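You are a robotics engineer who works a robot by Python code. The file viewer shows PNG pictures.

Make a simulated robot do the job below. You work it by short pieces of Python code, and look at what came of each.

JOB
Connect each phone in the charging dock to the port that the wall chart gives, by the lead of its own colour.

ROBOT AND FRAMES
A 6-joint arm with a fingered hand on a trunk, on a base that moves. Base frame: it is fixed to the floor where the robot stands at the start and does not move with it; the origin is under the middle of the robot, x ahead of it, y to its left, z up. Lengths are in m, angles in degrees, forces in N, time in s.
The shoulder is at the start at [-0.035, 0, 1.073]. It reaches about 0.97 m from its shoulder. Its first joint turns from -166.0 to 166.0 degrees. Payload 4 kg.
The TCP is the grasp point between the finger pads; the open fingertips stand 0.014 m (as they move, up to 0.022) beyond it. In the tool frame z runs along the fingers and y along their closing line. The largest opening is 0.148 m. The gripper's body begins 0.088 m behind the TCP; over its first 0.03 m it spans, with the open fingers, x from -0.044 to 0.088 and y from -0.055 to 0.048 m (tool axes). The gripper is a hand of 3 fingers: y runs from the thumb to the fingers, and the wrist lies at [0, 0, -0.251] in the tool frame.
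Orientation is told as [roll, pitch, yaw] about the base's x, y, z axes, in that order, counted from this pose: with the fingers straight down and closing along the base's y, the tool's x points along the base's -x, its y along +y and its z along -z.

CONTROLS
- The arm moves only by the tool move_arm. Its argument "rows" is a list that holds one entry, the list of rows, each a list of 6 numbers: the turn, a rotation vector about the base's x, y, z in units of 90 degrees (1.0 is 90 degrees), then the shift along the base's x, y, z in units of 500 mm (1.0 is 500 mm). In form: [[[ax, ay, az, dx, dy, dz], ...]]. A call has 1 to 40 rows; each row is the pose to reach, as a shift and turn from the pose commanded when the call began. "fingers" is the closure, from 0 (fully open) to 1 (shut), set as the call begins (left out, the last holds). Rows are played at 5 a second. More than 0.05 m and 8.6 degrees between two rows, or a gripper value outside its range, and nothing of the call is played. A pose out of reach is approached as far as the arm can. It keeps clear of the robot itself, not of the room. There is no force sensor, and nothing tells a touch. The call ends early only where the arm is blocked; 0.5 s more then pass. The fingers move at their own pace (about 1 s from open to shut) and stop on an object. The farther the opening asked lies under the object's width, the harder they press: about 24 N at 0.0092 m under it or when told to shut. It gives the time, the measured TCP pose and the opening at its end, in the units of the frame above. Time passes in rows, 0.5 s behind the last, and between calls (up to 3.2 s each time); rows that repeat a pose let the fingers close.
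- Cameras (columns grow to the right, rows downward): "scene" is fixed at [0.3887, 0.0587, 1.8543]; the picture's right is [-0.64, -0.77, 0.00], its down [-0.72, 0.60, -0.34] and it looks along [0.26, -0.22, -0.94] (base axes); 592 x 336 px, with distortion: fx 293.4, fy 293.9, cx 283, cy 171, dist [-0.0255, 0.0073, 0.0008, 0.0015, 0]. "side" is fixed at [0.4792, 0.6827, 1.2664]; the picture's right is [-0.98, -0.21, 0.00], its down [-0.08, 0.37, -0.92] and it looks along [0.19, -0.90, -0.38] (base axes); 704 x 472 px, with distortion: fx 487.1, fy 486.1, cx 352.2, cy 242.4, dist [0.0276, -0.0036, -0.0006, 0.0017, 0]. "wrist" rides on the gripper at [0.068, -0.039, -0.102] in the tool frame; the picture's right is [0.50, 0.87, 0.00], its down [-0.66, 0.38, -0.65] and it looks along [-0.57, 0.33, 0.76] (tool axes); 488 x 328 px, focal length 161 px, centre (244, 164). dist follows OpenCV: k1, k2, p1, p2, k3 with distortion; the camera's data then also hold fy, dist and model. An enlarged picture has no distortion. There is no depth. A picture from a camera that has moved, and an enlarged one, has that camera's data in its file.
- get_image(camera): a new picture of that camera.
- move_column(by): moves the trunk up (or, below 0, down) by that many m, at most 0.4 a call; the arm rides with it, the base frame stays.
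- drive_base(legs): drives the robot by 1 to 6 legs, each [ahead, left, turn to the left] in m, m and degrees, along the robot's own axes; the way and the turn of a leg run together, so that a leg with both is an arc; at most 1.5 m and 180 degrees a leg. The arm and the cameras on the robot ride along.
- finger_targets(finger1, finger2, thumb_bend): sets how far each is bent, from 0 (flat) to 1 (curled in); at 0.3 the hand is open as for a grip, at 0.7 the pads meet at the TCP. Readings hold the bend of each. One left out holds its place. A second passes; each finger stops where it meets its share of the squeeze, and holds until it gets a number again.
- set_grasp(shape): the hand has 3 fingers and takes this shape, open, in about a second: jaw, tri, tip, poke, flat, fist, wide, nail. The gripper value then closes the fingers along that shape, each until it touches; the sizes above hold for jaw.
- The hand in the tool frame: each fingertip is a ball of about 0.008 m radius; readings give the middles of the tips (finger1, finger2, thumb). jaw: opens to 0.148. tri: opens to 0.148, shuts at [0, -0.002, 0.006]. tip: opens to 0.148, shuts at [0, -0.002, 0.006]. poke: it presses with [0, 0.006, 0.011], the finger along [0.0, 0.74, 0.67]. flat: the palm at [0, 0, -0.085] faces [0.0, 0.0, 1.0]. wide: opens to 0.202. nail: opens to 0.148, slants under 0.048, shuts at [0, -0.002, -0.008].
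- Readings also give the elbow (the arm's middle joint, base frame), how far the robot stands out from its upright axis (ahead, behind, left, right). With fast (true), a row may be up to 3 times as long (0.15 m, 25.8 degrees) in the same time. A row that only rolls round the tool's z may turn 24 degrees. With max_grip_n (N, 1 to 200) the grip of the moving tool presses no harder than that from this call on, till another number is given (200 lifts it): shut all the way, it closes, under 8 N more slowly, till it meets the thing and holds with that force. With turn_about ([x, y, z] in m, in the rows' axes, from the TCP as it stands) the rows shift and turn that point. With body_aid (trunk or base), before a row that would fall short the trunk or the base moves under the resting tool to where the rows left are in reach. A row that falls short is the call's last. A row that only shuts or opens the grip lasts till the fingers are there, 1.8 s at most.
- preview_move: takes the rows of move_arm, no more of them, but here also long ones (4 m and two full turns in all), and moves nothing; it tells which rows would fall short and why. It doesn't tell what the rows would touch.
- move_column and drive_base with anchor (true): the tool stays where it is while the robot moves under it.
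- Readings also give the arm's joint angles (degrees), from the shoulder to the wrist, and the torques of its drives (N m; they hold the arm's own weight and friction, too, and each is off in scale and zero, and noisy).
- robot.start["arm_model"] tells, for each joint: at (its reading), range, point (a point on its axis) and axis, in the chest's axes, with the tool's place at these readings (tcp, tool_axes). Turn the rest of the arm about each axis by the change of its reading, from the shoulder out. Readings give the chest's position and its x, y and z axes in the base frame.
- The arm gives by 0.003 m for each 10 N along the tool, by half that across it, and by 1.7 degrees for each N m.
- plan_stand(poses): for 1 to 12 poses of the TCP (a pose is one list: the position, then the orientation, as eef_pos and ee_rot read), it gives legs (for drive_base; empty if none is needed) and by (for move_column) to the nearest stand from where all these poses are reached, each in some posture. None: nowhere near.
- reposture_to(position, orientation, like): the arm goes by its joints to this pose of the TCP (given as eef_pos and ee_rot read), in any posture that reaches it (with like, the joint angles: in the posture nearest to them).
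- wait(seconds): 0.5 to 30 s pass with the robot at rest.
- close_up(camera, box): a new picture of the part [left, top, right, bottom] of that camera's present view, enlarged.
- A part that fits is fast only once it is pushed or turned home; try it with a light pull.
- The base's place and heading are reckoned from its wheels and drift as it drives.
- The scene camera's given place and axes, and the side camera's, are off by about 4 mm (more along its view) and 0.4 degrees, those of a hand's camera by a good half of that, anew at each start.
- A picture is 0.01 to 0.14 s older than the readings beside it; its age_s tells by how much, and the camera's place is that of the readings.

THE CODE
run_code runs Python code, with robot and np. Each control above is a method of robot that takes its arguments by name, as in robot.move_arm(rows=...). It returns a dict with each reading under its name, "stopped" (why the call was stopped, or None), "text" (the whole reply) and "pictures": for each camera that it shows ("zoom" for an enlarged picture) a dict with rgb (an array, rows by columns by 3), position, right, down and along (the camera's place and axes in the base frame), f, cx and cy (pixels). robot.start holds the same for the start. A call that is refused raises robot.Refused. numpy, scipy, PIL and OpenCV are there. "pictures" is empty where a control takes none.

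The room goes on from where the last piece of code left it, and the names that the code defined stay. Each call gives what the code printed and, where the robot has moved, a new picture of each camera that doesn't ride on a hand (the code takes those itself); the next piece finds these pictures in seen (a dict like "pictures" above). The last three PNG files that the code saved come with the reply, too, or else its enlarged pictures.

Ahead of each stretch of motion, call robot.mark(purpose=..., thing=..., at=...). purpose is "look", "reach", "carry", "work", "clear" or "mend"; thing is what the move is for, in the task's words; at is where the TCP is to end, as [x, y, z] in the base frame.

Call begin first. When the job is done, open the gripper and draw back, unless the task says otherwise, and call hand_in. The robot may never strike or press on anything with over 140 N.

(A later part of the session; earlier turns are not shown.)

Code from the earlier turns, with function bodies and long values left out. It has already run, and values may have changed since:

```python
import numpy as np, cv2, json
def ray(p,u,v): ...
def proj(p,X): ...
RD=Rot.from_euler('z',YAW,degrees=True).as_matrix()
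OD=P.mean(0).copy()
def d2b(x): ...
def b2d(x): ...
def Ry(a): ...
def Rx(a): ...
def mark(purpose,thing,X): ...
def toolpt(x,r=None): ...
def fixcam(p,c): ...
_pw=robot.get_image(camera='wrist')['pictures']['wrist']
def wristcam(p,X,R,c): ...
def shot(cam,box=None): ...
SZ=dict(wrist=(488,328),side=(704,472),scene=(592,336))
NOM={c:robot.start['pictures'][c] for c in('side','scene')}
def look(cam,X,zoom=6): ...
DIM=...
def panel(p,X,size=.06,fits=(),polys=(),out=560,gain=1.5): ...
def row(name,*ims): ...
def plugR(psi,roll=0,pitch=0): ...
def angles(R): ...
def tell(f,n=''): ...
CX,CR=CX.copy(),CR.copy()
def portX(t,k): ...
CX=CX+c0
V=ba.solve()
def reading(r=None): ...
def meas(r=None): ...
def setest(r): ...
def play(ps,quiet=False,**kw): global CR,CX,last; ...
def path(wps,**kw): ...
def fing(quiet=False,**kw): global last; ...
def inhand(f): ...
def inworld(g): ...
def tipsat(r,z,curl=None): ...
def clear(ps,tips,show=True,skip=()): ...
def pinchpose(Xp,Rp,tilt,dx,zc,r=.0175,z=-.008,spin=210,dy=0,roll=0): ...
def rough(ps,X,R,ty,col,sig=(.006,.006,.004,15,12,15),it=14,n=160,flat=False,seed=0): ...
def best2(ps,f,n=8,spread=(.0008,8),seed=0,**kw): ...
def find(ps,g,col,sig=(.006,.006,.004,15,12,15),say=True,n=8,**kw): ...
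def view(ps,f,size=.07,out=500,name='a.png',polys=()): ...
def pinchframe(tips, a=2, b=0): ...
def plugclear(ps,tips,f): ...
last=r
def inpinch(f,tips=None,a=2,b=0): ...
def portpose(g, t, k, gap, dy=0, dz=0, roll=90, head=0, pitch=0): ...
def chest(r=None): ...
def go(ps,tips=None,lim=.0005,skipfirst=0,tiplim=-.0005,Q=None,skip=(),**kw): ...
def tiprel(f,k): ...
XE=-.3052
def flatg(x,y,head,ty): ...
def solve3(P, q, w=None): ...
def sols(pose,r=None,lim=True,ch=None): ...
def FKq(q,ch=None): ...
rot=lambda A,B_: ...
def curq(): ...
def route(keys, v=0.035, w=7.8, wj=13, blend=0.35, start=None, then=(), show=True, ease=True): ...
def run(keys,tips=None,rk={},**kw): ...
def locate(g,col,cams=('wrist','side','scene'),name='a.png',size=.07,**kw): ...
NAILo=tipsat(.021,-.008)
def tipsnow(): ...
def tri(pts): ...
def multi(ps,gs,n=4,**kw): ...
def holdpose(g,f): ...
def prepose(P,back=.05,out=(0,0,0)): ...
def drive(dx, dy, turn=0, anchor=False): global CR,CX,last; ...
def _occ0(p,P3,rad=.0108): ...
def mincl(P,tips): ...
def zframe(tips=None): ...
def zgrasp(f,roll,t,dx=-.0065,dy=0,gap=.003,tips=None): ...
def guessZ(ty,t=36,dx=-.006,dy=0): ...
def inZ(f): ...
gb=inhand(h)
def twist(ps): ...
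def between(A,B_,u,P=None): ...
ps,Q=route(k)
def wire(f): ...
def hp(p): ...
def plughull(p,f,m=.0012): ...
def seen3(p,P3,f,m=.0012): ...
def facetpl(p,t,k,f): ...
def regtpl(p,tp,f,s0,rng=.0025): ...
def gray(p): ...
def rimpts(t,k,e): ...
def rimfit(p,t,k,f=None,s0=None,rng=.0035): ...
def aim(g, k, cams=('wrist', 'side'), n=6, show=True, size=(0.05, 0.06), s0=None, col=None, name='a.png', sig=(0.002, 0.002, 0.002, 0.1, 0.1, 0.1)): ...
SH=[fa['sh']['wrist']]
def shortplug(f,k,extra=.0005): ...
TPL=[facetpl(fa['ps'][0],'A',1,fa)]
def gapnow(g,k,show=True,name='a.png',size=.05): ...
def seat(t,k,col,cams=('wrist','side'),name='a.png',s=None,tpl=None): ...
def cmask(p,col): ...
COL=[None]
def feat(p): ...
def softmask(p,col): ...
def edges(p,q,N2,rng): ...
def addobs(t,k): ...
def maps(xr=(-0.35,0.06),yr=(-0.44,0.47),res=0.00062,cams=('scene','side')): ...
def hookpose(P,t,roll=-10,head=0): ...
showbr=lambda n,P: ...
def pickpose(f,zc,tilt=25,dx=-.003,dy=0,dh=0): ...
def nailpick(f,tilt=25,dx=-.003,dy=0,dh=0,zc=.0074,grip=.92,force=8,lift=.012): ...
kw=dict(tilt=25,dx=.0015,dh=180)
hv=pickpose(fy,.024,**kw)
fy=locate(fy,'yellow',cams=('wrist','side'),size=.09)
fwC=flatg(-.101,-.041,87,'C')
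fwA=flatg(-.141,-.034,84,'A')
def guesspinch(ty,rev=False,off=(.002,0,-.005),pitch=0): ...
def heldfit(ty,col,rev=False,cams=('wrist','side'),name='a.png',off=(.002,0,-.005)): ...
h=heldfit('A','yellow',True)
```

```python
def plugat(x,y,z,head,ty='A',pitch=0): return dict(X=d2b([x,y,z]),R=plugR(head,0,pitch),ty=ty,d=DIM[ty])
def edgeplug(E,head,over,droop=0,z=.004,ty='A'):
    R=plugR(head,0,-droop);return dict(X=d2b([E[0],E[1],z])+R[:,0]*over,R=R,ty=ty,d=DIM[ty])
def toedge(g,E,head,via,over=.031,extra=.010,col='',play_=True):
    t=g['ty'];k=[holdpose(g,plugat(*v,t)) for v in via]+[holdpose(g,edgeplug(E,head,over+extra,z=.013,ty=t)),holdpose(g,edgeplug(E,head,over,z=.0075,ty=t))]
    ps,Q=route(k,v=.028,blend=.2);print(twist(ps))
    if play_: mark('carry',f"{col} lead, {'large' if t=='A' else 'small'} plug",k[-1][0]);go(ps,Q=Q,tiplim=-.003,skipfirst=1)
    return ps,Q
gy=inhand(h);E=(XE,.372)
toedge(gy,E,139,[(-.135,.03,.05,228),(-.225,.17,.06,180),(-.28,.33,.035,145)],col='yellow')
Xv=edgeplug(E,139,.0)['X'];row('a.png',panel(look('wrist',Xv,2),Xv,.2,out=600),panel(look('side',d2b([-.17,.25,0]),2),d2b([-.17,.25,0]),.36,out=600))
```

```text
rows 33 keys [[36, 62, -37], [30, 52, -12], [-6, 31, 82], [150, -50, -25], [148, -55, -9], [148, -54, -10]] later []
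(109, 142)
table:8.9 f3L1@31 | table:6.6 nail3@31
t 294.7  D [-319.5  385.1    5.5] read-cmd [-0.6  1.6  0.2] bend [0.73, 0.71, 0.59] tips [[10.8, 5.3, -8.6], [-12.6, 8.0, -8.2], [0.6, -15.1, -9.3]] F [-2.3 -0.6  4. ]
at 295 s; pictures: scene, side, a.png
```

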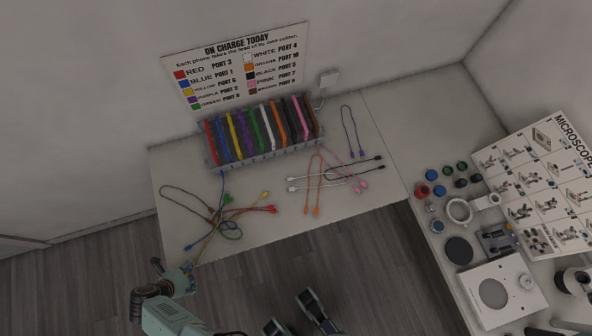

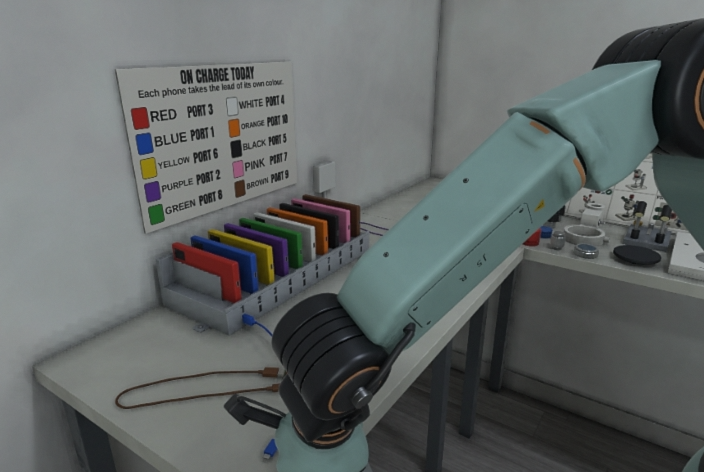

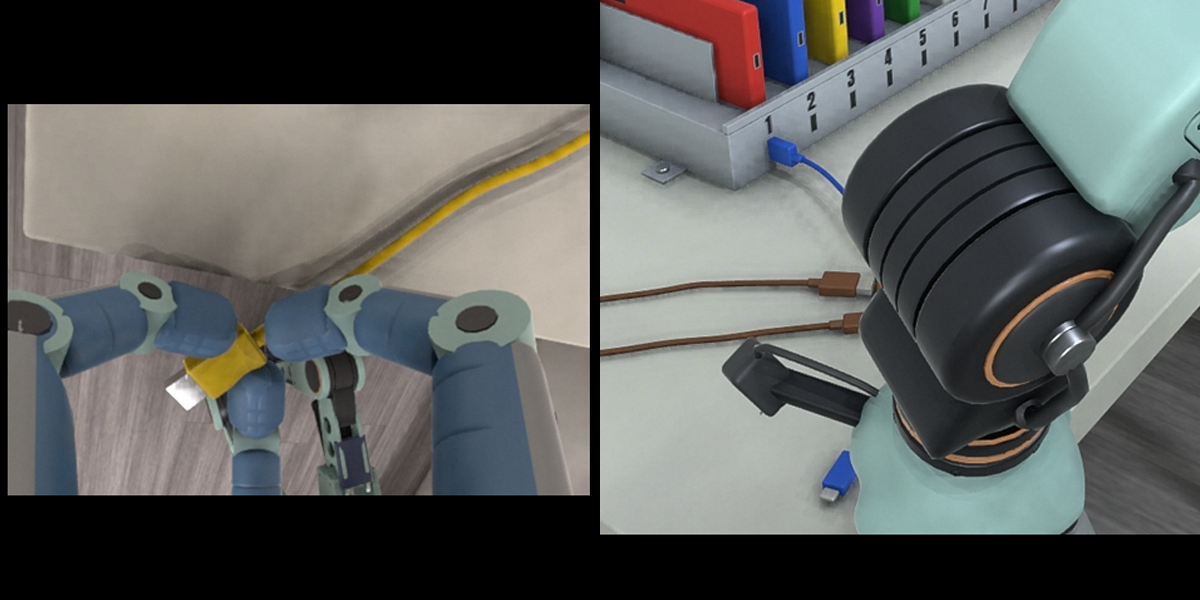

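```python
def visible(c,X,m=8):
    p=fixcam(NOM[c],V[c]) if c!='wrist' else wristcam(_pw,*meas(),V['wrist']);u,v=proj(p,X)[0];W,H=SZ[c]
    return m<u<W-m and m<v<H-m and (X-p['position'])@p['along']>0
def letgo(E,head,col,ty='A',over=.031,droop=35,away=(-.012,0,.032)):
    X0,R0c=meas();up=(X0+RD@np.array(away),R0c);mark('clear',f"{col} lead, {'large' if ty=='A' else 'small'} plug",up[0])
    play([(X0,R0c)]+path([(X0+np.array([0,0,.012]),R0c),up],v=.012,blend=.2),fingers=.72,max_grip_n=200,quiet=True)
    return hangfit(edgeplug(E,head,over,droop,ty=ty),col)
def hangfit(g,col,cams=('wrist','scene','side'),sig=(.008,.008,.008,15,15,20),old=(),name='a.png'):
    COL[0]=col;ps=[look(c,g['X'],3.5 if c=='wrist' else 6) for c in cams if visible(c,g['X'])]
    def has(p):
        q=proj(p,g['X'])[0];r_=int(.02*p['f']/np.linalg.norm(p['position']-g['X']));m=cmask(p,col)[max(0,int(q[1])-r_):int(q[1])+r_,max(0,int(q[0])-r_):int(q[0])+r_];return m.size and m.mean()>.035
    use=[p for p in ps if has(p)]+list(old);print('views',[p['cam'] for p in use])
    f=find(use,g,col,sig,off=.0012);view(use,f,.08,out=420,name=name);f['ps']=use;return f
fh=letgo(E,139,'yellow')
```

```text
views []
Traceback (most recent call last):
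  File "code256", line 7, in letgo
    return hangfit(edgeplug(E,head,over,droop,ty=ty),col)
  File "code256", line 13, in hangfit
    f=find(use,g,col,sig,off=.0012);view(use,f,.08,out=420,name=name);f['ps']=use;return f
  File "code104", line 42, in find
    c=rough(ps,g['X'],g['R'],g['ty'],col,sig);f=best2(ps,c,n=n,**kw)
                                                ~~~~~^^^^^^^^^^^^^^^
  File "code104", line 36, in best2
    fs.sort(key=lambda h:-h['inl']);b=fs[0]
                                      ~~^^^
IndexError: list index out of range
at 297 s; pictures: scene, side, 796_zoom.png, 797_zoom.png
```

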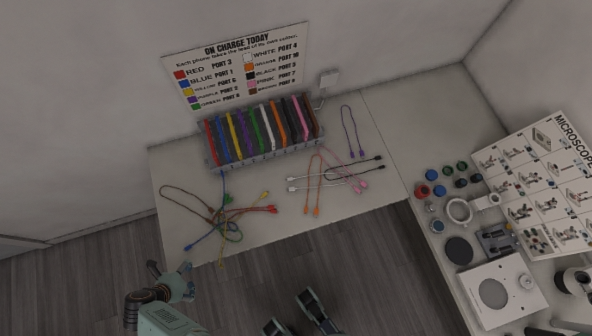

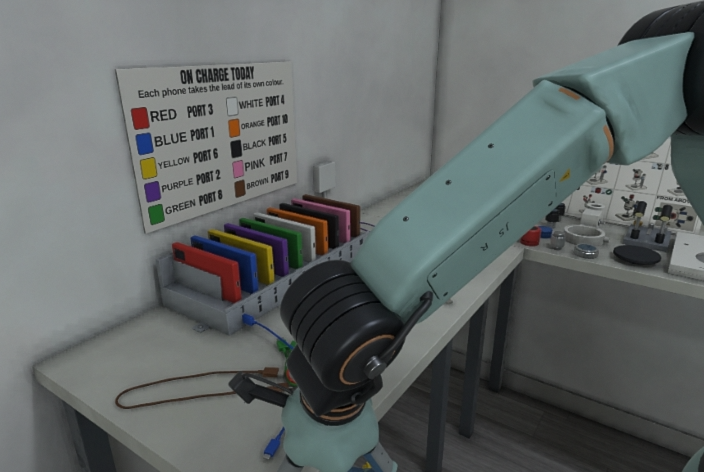

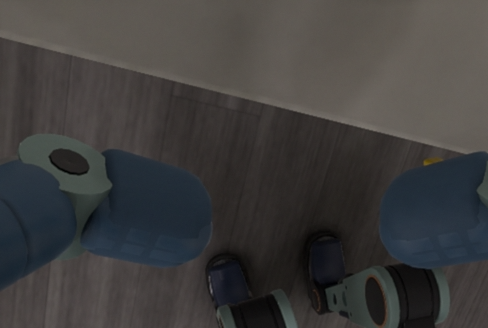

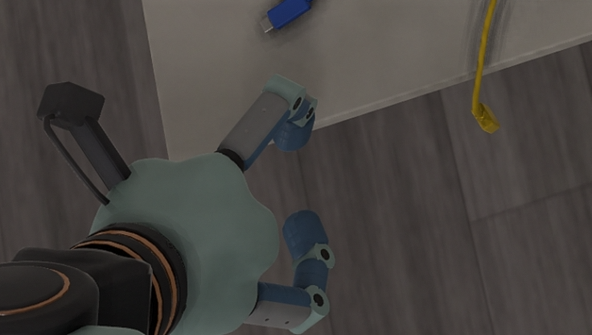

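```python
pS=shot('scene',[196,240,246,280]);m=cmask(pS,'yellow');ys,xs=np.nonzero(m);print(xs.max(),ys.max())
o,d=ray(pS,xs[ys>ys.max()-40].mean(),ys[ys>ys.max()-40].mean())
for z in (-.03,-.05,-.07): print((b2d(o+d*(OD[2]+z-o[2])/d[2])*1e3).round())
Xv=o+d*(OD[2]-.04-o[2])/d[2]
row('a.png',*[panel(look(c,Xv,2 if c=='wrist' else 4),Xv,.16,out=520,gain=1.8) for c in ('wrist','side','scene')])
```

```text
325 236
[-329.  279.  -30.]
[-327.  283.  -50.]
[-325.  287.  -70.]
at 297 s; pictures: a.png
```

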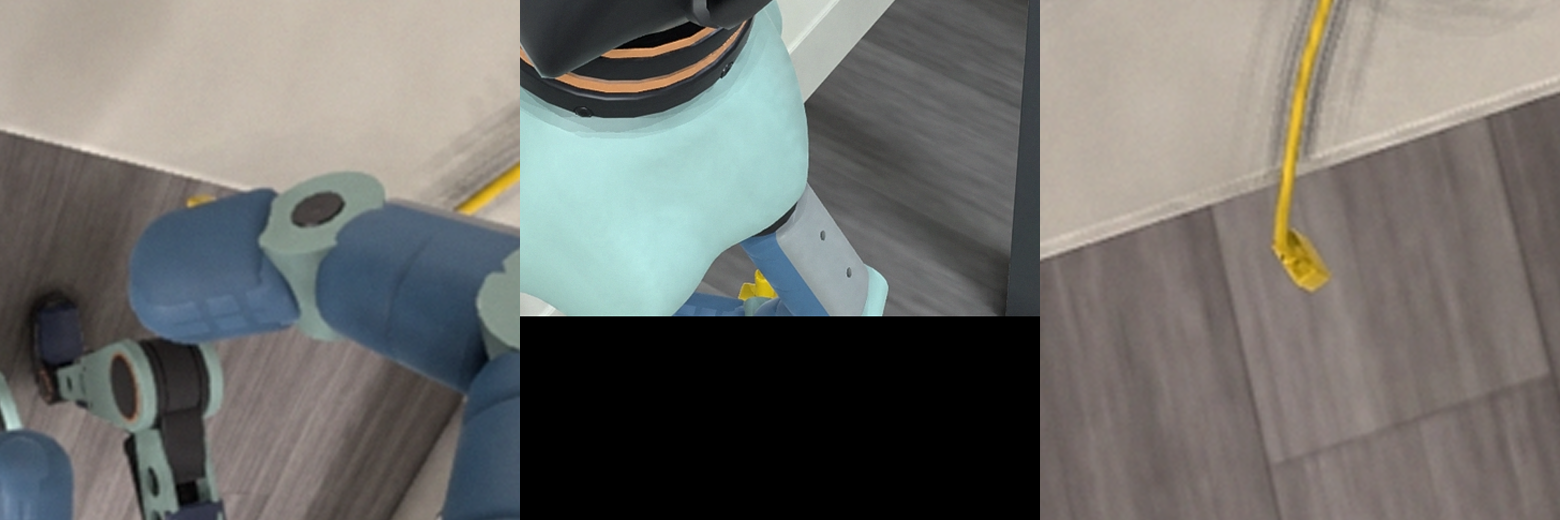

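```python
def hangR(az,tilt=0):
    x=np.array([0,0,-1.]);y=np.array([np.cos(np.radians(az)),np.sin(np.radians(az)),0]);return RD@np.c_[x,y,np.cross(x,y)]
fp=dict(X=d2b([-.327,.283,-.05]),R=hangR(198),ty='A',d=DIM['A'])
TZ=[np.array([.0072,.0038,.0062]),np.array([-.0072,.0038,.0062]),np.array([0,-.0285,.0065])]
G=zgrasp(fp,90,38,tips=TZ);pre=prepose(G,.06);showbr('G',G);showbr('pre',pre);clear([G],TZ)
ps,Q=route([pre],then=[G,portpose(gb,'A',6,.007)]);clear(ps,TZ);print(plugclear(ps,TZ,fp),Q.min(0).round(),Q.max(0).round())
```

```text
G [[-19, 20, 143, -152, 49, 82], [-19, 20, 143, 28, -49, -98]]
pre [[-24, 11, 151, -146, 48, 79], [-24, 11, 151, 34, -48, -101]]
table:14.7 f3L1@0 | table:14.1 f3L2@0
Traceback (most recent call last):
  File "code258", line 6, in <module>
    ps,Q=route([pre],then=[G,portpose(gb,'A',6,.007)]);clear(ps,TZ);print(plugclear(ps,TZ,fp),Q.min(0).round(),Q.max(0).round())
         ~~~~~^^^^^^^^^^^^^^^^^^^^^^^^^^^^^^^^^^^^^^^^
  File "code194", line 43, in route
    if not c: raise RuntimeError(f'key {i} out of reach {[b.round().tolist() for b in sols((list(keys)+list(then))[i],lim=False)]}')
              ^^^^^^^^^^^^^^^^^^^^^^^^^^^^^^^^^^^^^^^^^^^^^^^^^^^^^^^^^^^^^^^^^^^^^^^^^^^^^^^^^^^^^^^^^^^^^^^^^^^^^^^^^^^^^^^^^^^^^^
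RuntimeError: key 0 out of reach [[-24.0, 11.0, 151.0, -146.0, 48.0, 79.0], [-24.0, 11.0, 151.0, 34.0, -48.0, -101.0]]
at 297 s; pictures: none, as the robot has not moved
```

```python
def column(by,anchor=True):
    global last,CX,CR
    X0,R0c=meas();r=robot.move_column(by=by,anchor=anchor);last=r;CX,CR=reading(r);setest(r);print(r['stopped'],'chest D',b2d(np.array(r['chest position'])).round(3),'tool moved',((meas()[0]-X0)@RD*1e3).round(1),r['trunk travel left (down, up)']);return r
mark('reach','yellow lead, large plug',G[0])
r=column(.19)
r=fing(finger1=.70,finger2=.70,thumb_bend=.59,quiet=True)
showbr('G',G);showbr('pre',pre);print(curq())
ps,Q=route([pre],then=[G,portpose(gb,'A',6,.007)]);clear(ps,TZ);print(plugclear(ps,TZ,fp),Q.min(0).round(),Q.max(0).round())
```

```text
None chest D [-0.765  0.031  0.353] tool moved [-1.2  0.1 -0.9] [-0.297, 0.02]
G [[-18, 62, 131, -160, 70, 96], [-18, 62, 131, 20, -70, -84]]
pre [[-23, 58, 141, -156, 75, 99], [-23, 58, 141, 24, -75, -81]]
[-27.1778  46.0785  98.8008 139.5789 -36.3253   5.2323]
rows 31 keys [[140, -36, 5], [24, -75, -81]] later [[20, -70, -84], [97, 11, -13]]
table:19.7 nail3@0
(np.float64(0.0256), 'nail2', 24) [-38.  46.  99.  24. -75. -81.] [-23.  58. 141. 139. -37.   4.]
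at 302 s; pictures: scene, side
```

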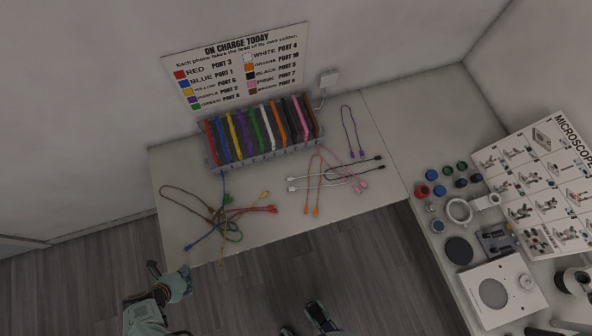

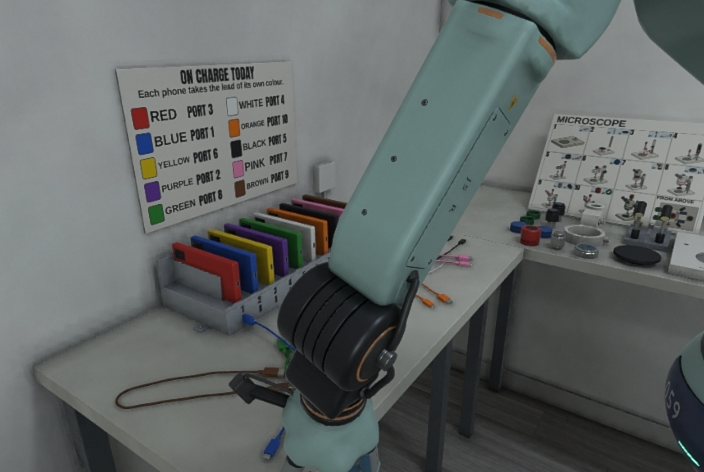

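```python
go(ps,tips=TZ,Q=Q)
fh=hangfit(fp,'yellow',sig=(.006,.006,.015,20,20,20))
```

```text
table:19.7 nail3@0
t 308.3  D [-380.3  278.1   -2.7] read-cmd [1.3 1.3 0.3] bend [0.7, 0.7, 0.59] tips [[6.6, 3.8, 6.2], [-6.7, 3.8, 6.2], [-0.3, -27.9, 5.9]] F [ 19.1   5.8 -16.6]
views ['wrist', 'scene']
code104:42: UserWarning: Gimbal lock detected. Setting third angle to zero since it is not possible to uniquely determine all angles.
  c=rough(ps,g['X'],g['R'],g['ty'],col,sig);f=best2(ps,c,n=n,**kw)
fit pos mm [-325.4  285.4  -63.9] head,pitch,roll [-176.4  -85.4   75.2] sd [0.36 0.9  0.14 0.45 0.27 1.45] inl 0.84/116
   offsets [[-0.0, -0.0, -0.0]] rough [-325.2  285.9  -63.5] [117. -86.   2.]
at 308 s; pictures: scene, side, a.png
```

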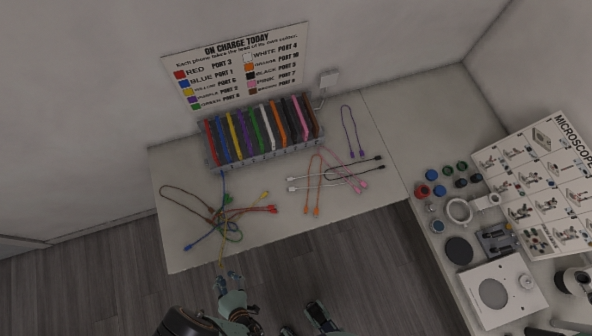

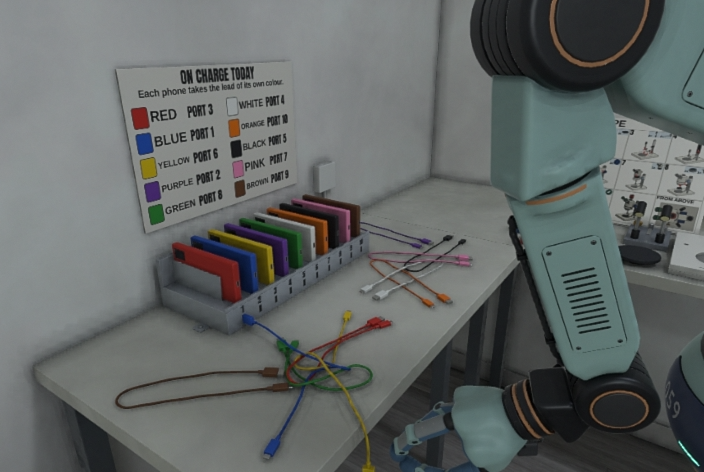

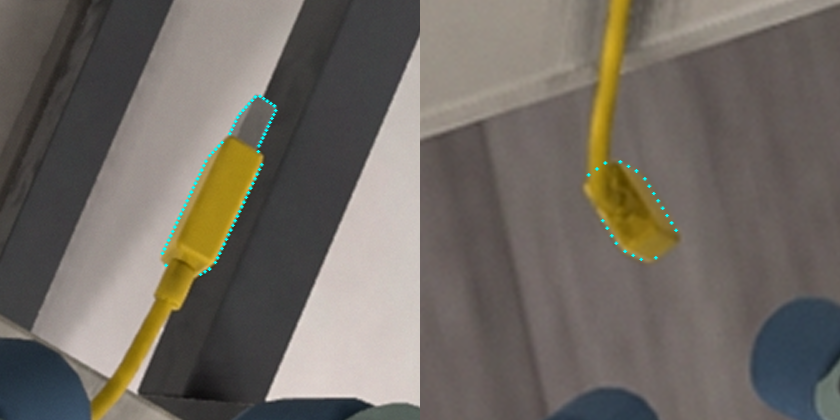

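```python
def canon(f,w):
    return f if f['R'][:,1]@w>0 else dict(f,R=f['R']@Rx(180))
fh=canon(fh,-meas()[1][:,2]);print((RD.T@fh['R']).round(2))
G=zgrasp(fh,90,39,dx=-.0075,gap=.0035);print(rot(G[1],meas()[1]))
ps,Q=route([prepose(G,.025),G],v=.011);print(plugclear(ps,tipsnow(),fh))
go(ps,Q=Q);tq0=last['joint torques']
def refit(f,cams=('wrist','scene','side'),old=(),name='a.png'):
    ps=[look(c,f['X'],4 if c=='wrist' else 6) for c in cams if visible(c,f['X'])]+list(old)
    h=best2(ps,f,n=6,spread=(.001,4),off=.0008);tell(h);print('  moved',((h['X']-f['X'])@f['R']*1e3).round(1),(h['O'][1:]@RD*1e3).round(1).tolist());inZ(h);view(ps[:3],h,.07,out=420,name=name);return h
f2_=refit(fh,old=fh['ps'][:1])
```

```text
[[-0.08 -0.95 -0.32]
 [-0.01 -0.32  0.95]
 [-1.    0.08  0.02]]
5.891864876815589
rows 9 keys [[24, -75, -81], [16, -64, -83], [16, -62, -84]] later []
(np.float64(0.0035), 'f1L2', 8)
table:12.2 f2L1@8 | table:12.7 f2L2@8
t 310.6  D [-332.7  295.   -51.9] read-cmd [2.5 0.7 0.1] bend [0.7, 0.7, 0.59] tips [[6.6, 3.8, 6.2], [-6.7, 3.8, 6.2], [-0.3, -27.9, 5.9]] F [ 15.6   5.1 -15.9]
 pos mm [-326.4  285.5  -64. ] head,pitch,roll [171.7 -86.5  63.1] sd [0.14 0.47 0.12 0.29 0.2  0.91] inl 0.72/220
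  moved [0.2 0.9 0.4] [[0.5, -0.3, -0.0], [0.3, -0.4, 0.4]]
balls f1,f2,th in plug [[-2.5, 3.2, 15.1], [-12.7, -5.4, 15.1], [-8.0, -1.2, -16.6]] wrist dir [-0.65  0.76 -0.  ]
at 311 s; pictures: scene, side, a.png
```

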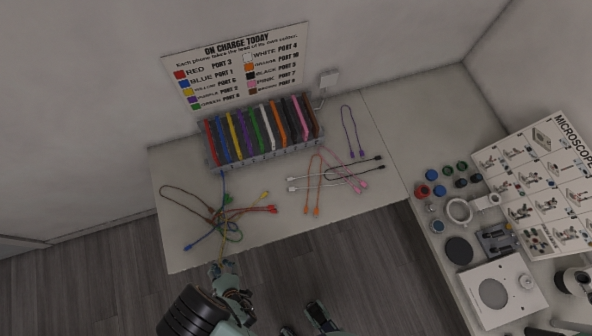

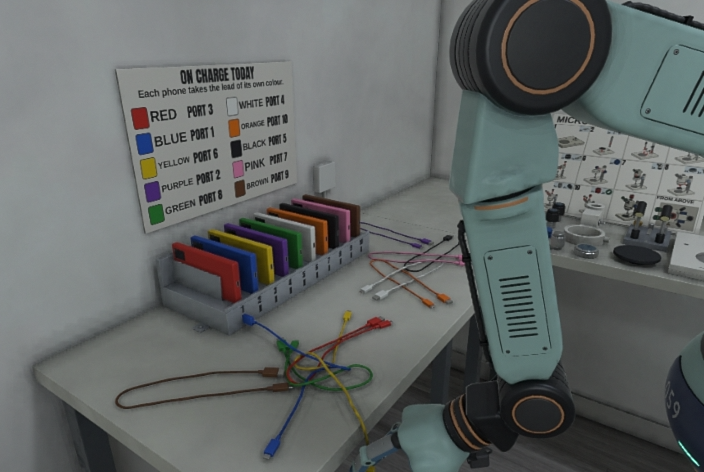

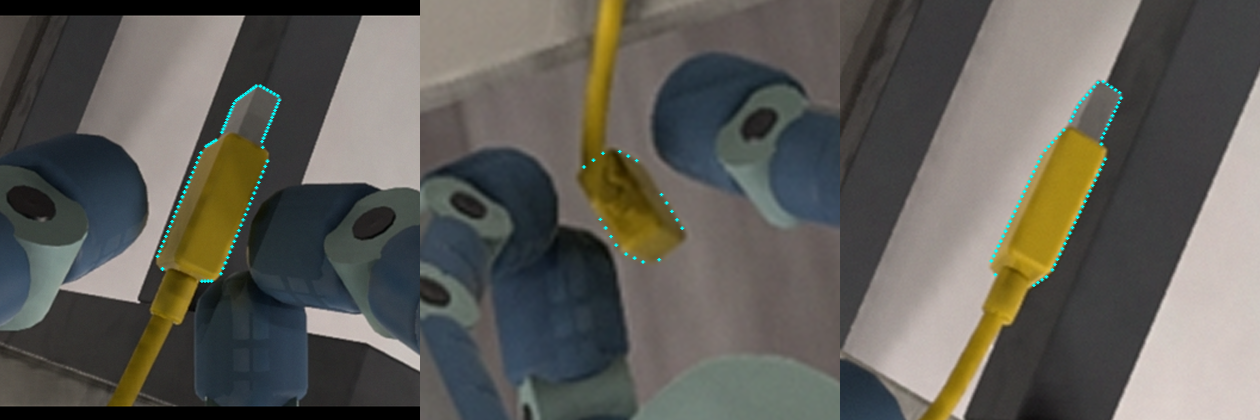

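```python
def ballpolys(p,r=None,rad=.008):
    out=[];a=np.linspace(0,2*np.pi,40)
    for t in (r or last)['fingertips']:
        c=toolpt(np.array(t),r);v=c-p['position'];v/=np.linalg.norm(v);u=np.cross(v,[0,1,0.1]);u/=np.linalg.norm(u);out.append(c+rad*(np.outer(np.cos(a),u)+np.outer(np.sin(a),np.cross(v,u))))
    return out
ps_=[look(c,fh['X'],4 if c=='wrist' else 6) for c in ('wrist','scene','side')]
row('a.png',*[panel(p,fh['X'],.06,[],ballpolys(p)+wire(f2_),out=560,gain=1.9) for p in ps_])
```

```text
at 311 s; pictures: a.png
```

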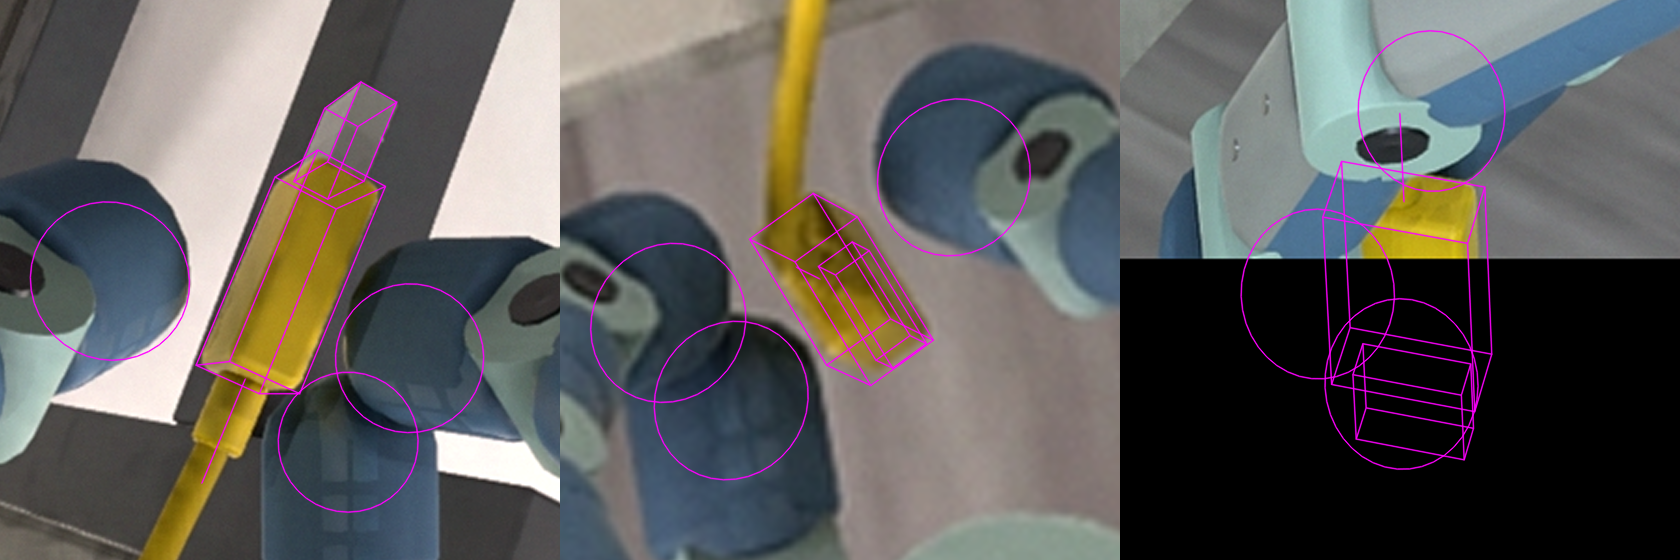

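```python
X0,R0c=meas();r=play([(X0+f2_['R'][:,1]*.002,R0c)],quiet=True)
def zclose(ty,col,t=39,dx=-.0075,name='a.png'):
    COL[0]=col;fing(thumb_bend=.70)
    g=guessZ(ty,t,dx);p=look('wrist',g['X'],4.6);c=rough([p],g['X'],g['R'],ty,col,(.002,.002,.002,6,6,8))
    h=multi([p],[g,c],n=6,sig=(.0015,.0015,.0007,.15,.15,.15));print('inl %.2f/%d'%(h['inl'],h['n']));inZ(h);view([p],h,.06,out=560,name=name);return h
h=zclose('A','yellow')
```

```text
t 312.3  D [-334.6  294.3  -51.8] read-cmd [ 0.9  2.  -0. ] bend [0.68, 0.68, 0.7] tips [[7.2, 8.2, 6.8], [-7.5, 8.3, 5.9], [0.6, -10.1, 7.0]] F [-0.  -0.1  0.8]
inl 0.81/69
balls f1,f2,th in plug [[0.0, 5.4, 8.9], [-11.5, -3.7, 9.3], [-5.4, 1.2, -9.3]] wrist dir [-0.67  0.75  0.04]
at 312 s; pictures: scene, side, a.png
```

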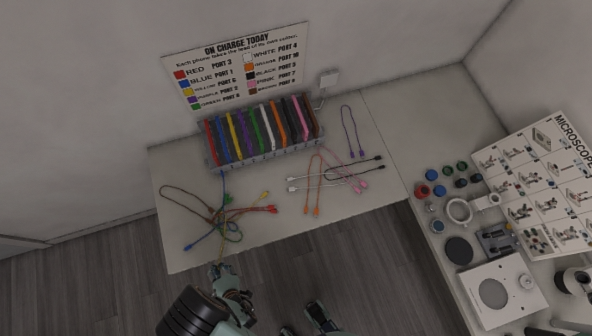

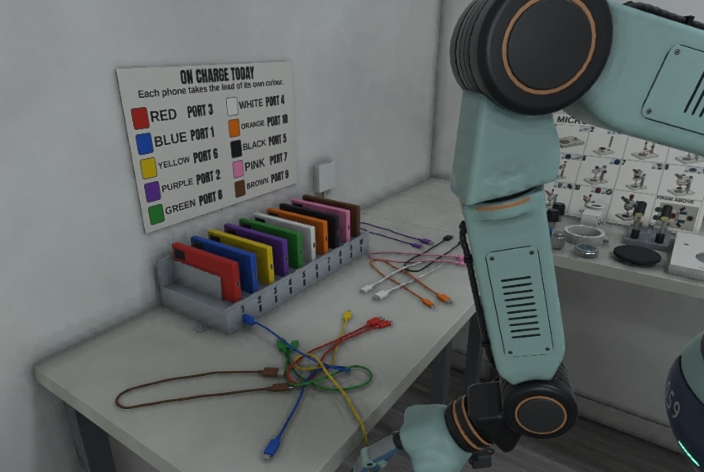

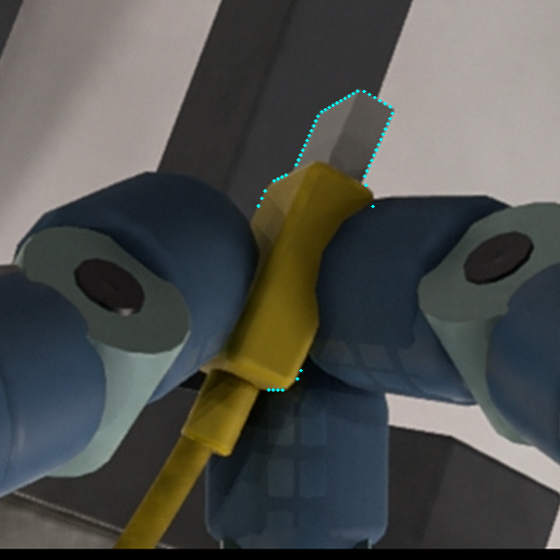

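```python
gy=inhand(h);A0=meas();Pin=portpose(gy,'A',6,.007);showbr('port',Pin);print(curq().round())
def viaq(u,P,qa,qb):
    # the pose at P whose wrist joints lie between those of qa and qb
    cp,cR=chest();w=qa[3:]+(qb[3:]-qa[3:])*u;q,e=solve3(cR.T@(d2b(P)-cp),qa[:3]+(qb[:3]-qa[:3])*u,w);return d2b(P),FKq(np.r_[q,w])[1]
def dirs(ps,g,n=10): print([((RD.T@p[1]@g['R'])[:,:2].T*10).round().astype(int).tolist() for p in ps[::max(1,len(ps)//n)]])
for qb in sols(Pin,lim=False):
    qa=curq();k=[viaq(.12,[-.36,.27,.0],qa,qb),viaq(.35,[-.31,.21,.085],qa,qb),viaq(.9,[-.11,0.0,.06],qa,qb),Pin]
    try: ps,Q=route(k);print(twist(ps),Q.min(0).round(),Q.max(0).round());clear(ps,tipsnow());dirs(ps,gy)
    except Exception as e: print(e)
```

```text
port [[29, 55, 92, 147, 17, -63], [29, 55, 92, -33, -17, 117]]
[-16.  61. 130.  16. -63. -84.]
rows 29 keys [[16, -63, -84], [32, -53, -81], [62, -35, -77], [134, 9, -65], [147, 17, -63]] later []
(192, 202) [-21.  33.  92.  18. -61. -84.] [ 29.  59. 137. 147.  17. -63.]
table:3.1 f2L1@28 | table:3.6 f2L2@28 | dock:13.9 f1L1@28 | dock:14.4 f1L2@28 | ph6:21.1 f1L1@28 | ph6:21.6 f1L2@28
[[[-1, 0, -10], [-9, -3, 0]], [[-1, 1, -10], [-10, -1, 1]], [[-1, 1, -10], [-10, 1, 1]], [[-1, 3, -10], [-9, 3, 2]], [[0, 4, -9], [-8, 5, 2]], [[1, 5, -9], [-7, 7, 3]], [[2, 6, -8], [-5, 8, 4]], [[3, 6, -7], [-3, 8, 5]], [[5, 6, -6], [-1, 8, 6]], [[6, 6, -5], [0, 7, 7]], [[8, 5, -4], [1, 5, 8]], [[9, 4, -3], [1, 4, 9]], [[9, 2, -2], [1, 2, 10]], [[10, 1, -1], [1, 1, 10]], [[10, 0, 0], [0, 0, 10]]]
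rows 29 keys [[16, -63, -84], [10, -57, -60], [-1, -47, -14], [-28, -22, 97], [-33, -17, 117]] later []
(192, 194) [-16.  34.  92. -33. -62. -82.] [ 29.  60. 143.  15. -17. 117.]
table:3.1 f2L1@28 | table:3.6 f2L2@28 | dock:13.9 f1L1@28 | dock:14.4 f1L2@28 | ph6:21.1 f1L1@28 | ph6:21.6 f1L2@28
[[[-1, 1, -10], [-9, -3, 0]], [[-1, 2, -10], [-10, -2, 1]], [[-2, 4, -9], [-10, 0, 2]], [[-1, 6, -8], [-10, 1, 2]], [[-1, 7, -7], [-9, 2, 3]], [[1, 8, -6], [-8, 4, 4]], [[2, 9, -5], [-7, 5, 5]], [[4, 9, -3], [-6, 5, 7]], [[5, 8, -2], [-4, 5, 8]], [[7, 7, -2], [-3, 5, 8]], [[8, 6, -1], [-2, 4, 9]], [[9, 4, -1], [-1, 3, 10]], [[10, 3, 0], [0, 2, 10]], [[10, 1, 0], [0, 1, 10]], [[10, 0, 0], [0, 0, 10]]]
at 312 s; pictures: none, as the robot has not moved
```

```python
mark('carry','yellow lead, large plug',Pin[0])
go(ps,Q=Q);tq0=last['joint torques']
fa=aim(inworld(gy),6,col='yellow');inZ(inworld(fa['g']))
```

```text
table:3.1 f2L1@28 | table:3.6 f2L2@28 | dock:13.9 f1L1@28 | dock:14.4 f1L2@28 | ph6:21.1 f1L1@28 | ph6:21.6 f1L2@28
t 319.0  D [-37.7 -22.1  23.8] read-cmd [0.9 1.2 1.2] bend [0.69, 0.69, 0.7] tips [[7.7, 6.8, 6.7], [-7.1, 6.8, 6.5], [-0.1, -11.1, 8.5]] F [-4.2  6.  -1.5]
 pos mm [-25.9 -19.7  19.9] head,pitch,roll [-0.5  1.2 89.7] sd [0.15 0.37 0.11 0.38 0.22 0.5 ] inl 0.75/106
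tip-port [-5.45  1.15  2.3 ] shift [1.9 0.3 0.7] rim 0.21/72
balls f1,f2,th in plug [[0.8, 4.7, 8.6], [-10.6, -4.8, 8.9], [-4.8, -1.4, -9.2]] wrist dir [-0.65  0.76  0.05]
at 320 s; pictures: scene, side, a.png
```

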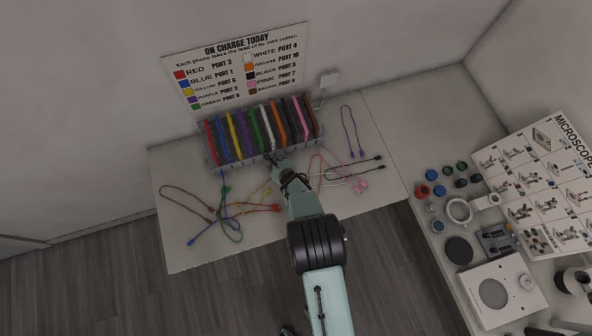

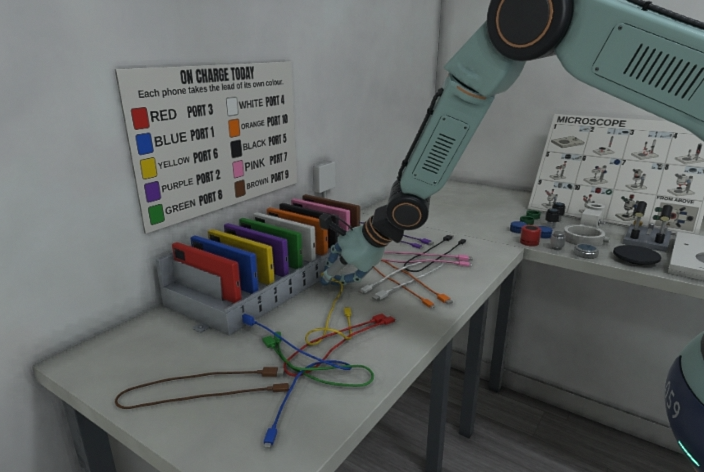

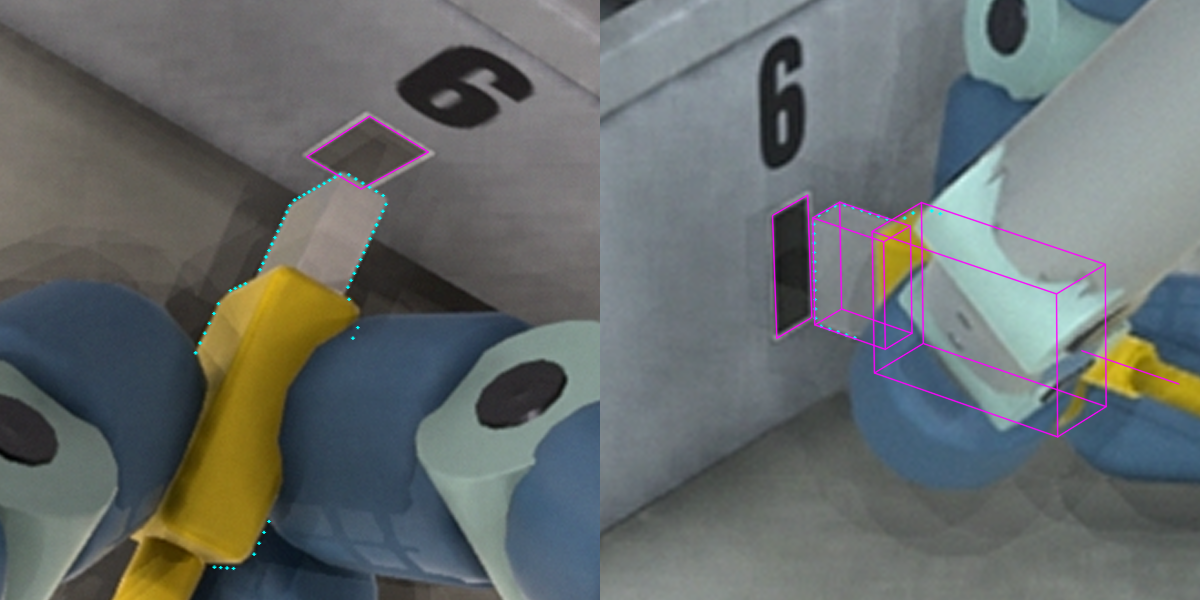

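```python
def lineup(fa,k,gap=.0025,col=None,**kw):
    t=fa['ty'];d=DIM[t];Rp_=plugR(0,90,0);P=portX(t,k)+RD@np.array([-gap,0,0])-Rp_[:,0]*(d[0]/2+d[3])
    X0,R0c=meas();s=fa['sh']['wrist'];dR=Rp_@fa['R'].T;tgt=(P+dR@(X0+s-fa['X'])-s,dR@R0c)
    run([tgt],rk=dict(v=.01,w=3.5,show=False),tiplim=-.002,lim=-.002,quiet=True)
    return aim(inworld(fa['g']),k,s0=s,**kw)
TPL[0]=facetpl(fa['ps'][0],'A',6,fa)
mark('work','yellow lead, large plug',portpose(gy,'A',6,-.009)[0])
fa=lineup(fa,6)
```

```text
table:1.9 f2L1@0 | table:2.4 f2L2@0 | dock:10.5 f1L1@0 | dock:11.0 f1L2@0 | ph6:18.4 f1L1@0 | ph6:18.9 f1L2@0
 pos mm [-23.7 -19.8  18.5] head,pitch,roll [-0.2 -0.3 89.8] sd [0.16 0.37 0.11 0.39 0.19 0.48] inl 0.75/106
tip-port [-3.16  1.15  0.42] shift [1.7 1.3 0.4] rim 0.25/48
at 321 s; pictures: scene, side, a.png
```

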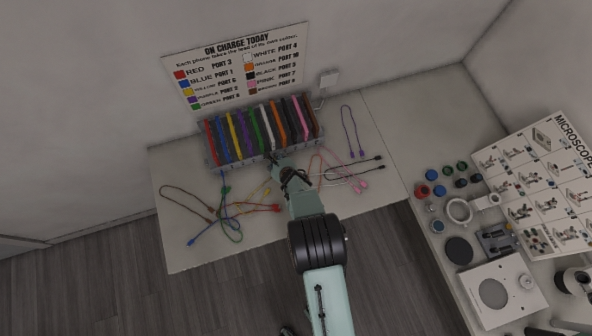

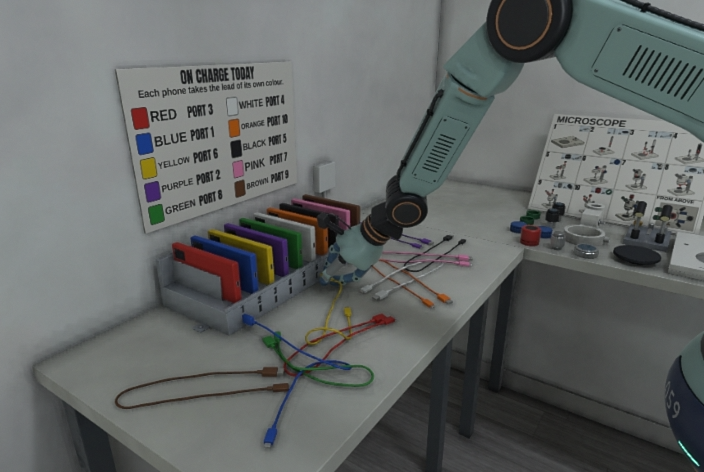

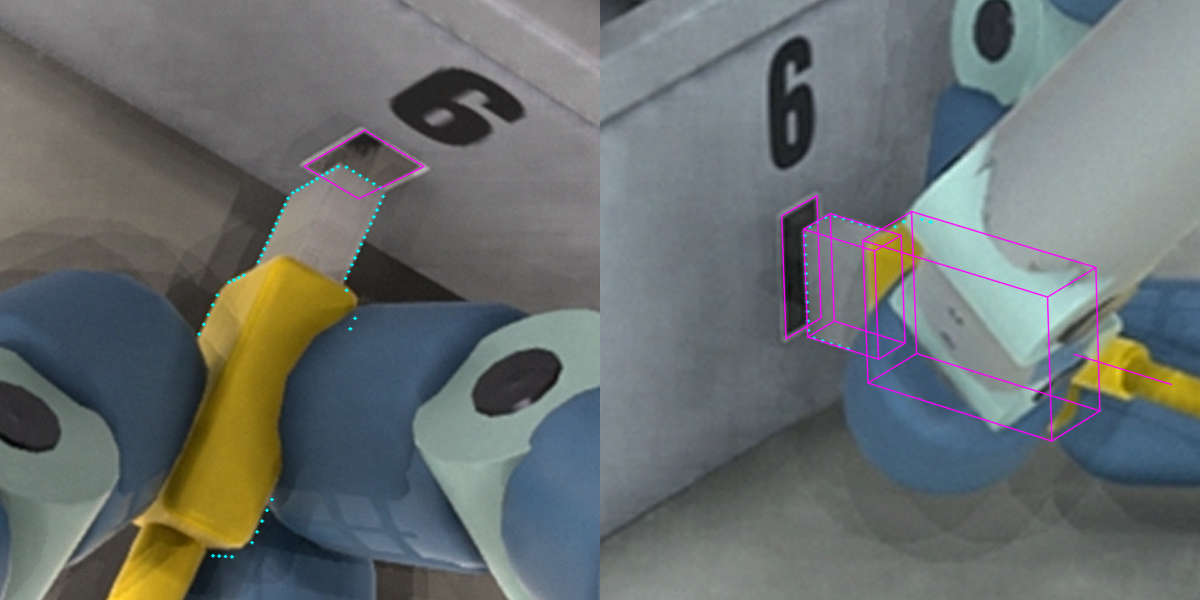

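```python
def trim(fa,k,gap=.0015,**kw):
    e=tiprel(fa,k);X0,R0c=meas();play([(X0+RD@np.array([max(0,-gap-e[0]),-e[1],-e[2]]),R0c)],quiet=True)
    return aim(inworld(fa['g']),k,s0=fa['sh']['wrist'],**kw)
def pushin(fa,k,extra=.0075,step=.003,**kw):
    global tq0
    e=tiprel(fa,k);L=-e[0]+fa['d'][3]+extra;X0,R0c=meas();tq0=last['joint torques'];SH[0]=fa['sh']['wrist']
    xs=np.r_[np.arange(.0015,L-.001,step),L];play([(X0+RD@np.array([x,-e[1],-e[2]]),R0c) for x in xs])
    SH[0]=SH[0]+RD@np.array([-extra*.7,0,0]);h=gapnow(fa['g'],k,**kw);inZ(inworld(h['g']));return h
fa=trim(fa,6,name='b.png')
if np.abs(tiprel(fa,6)[1:]).max()<.0007: h=pushin(fa,6,size=.04)
```

```text
pos mm [-21.8 -21.4  17.4] head,pitch,roll [-0.9 -0.9 89.9] sd [0.15 0.36 0.1  0.37 0.21 0.56] inl 0.78/103
tip-port [-1.34 -0.71 -0.96] shift [1.4 0.9 0.4] rim 0.26/40
at 321 s; pictures: scene, side, b.png
```

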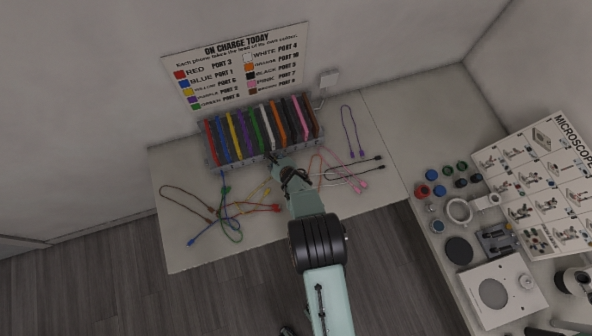

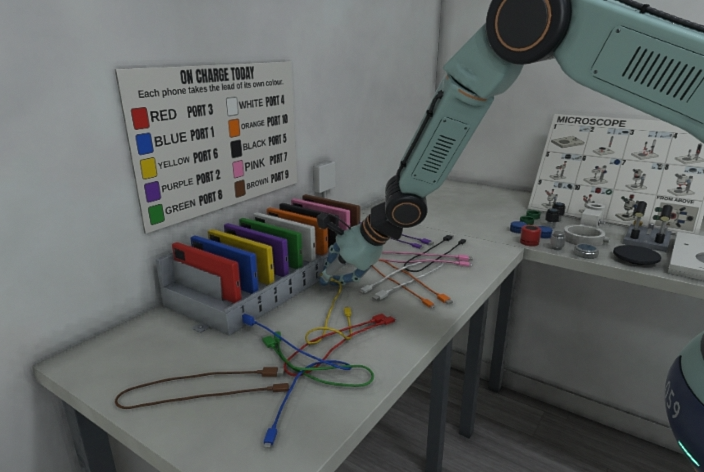

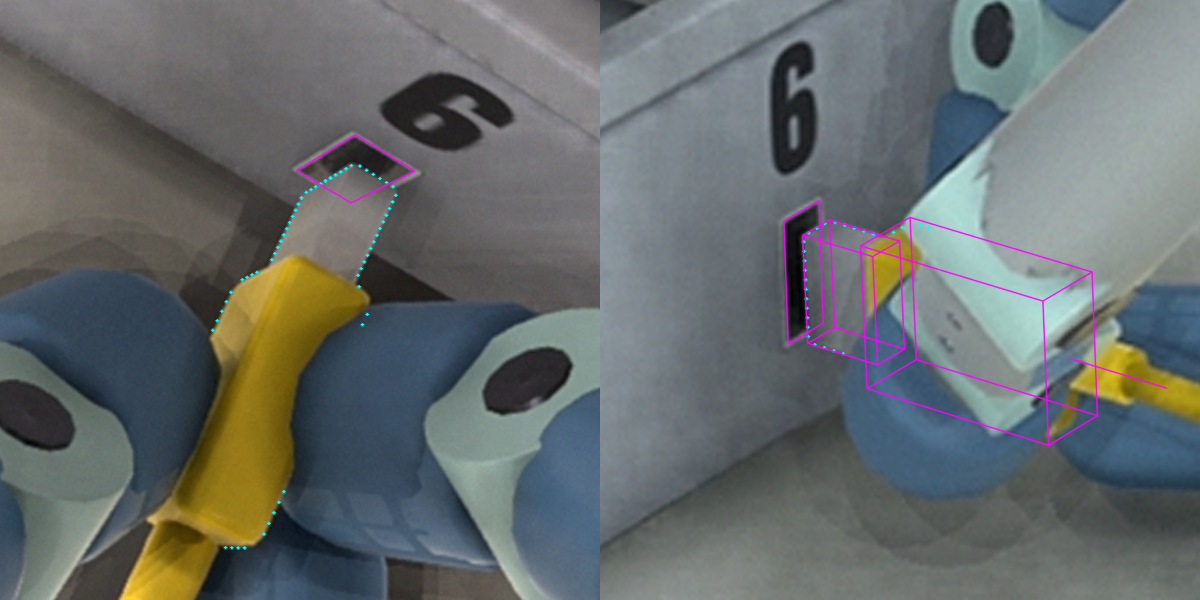

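```python
h=pushin(fa,6,size=.04)
```

```text
t 323.2  D [-15.1 -24.   22.7] read-cmd [-3.8  0.4 -0. ] bend [0.7, 0.68, 0.69] tips [[4.5, 6.1, 6.0], [-9.2, 5.5, 7.3], [-0.4, -13.3, 8.2]] F [-12.2  -0.4   0.1]
tip-port [12.7 -0.5 -0.4] [-2.1 -0.8 88.4] shift [-3.5  0.   0.7] inl 0.48/25 ncc 0.98/1139
balls f1,f2,th in plug [[-3.0, 3.5, 9.1], [-12.4, -6.5, 8.8], [-6.8, -0.4, -10.2]] wrist dir [-0.66  0.75  0.09]
at 323 s; pictures: scene, side, a.png
```

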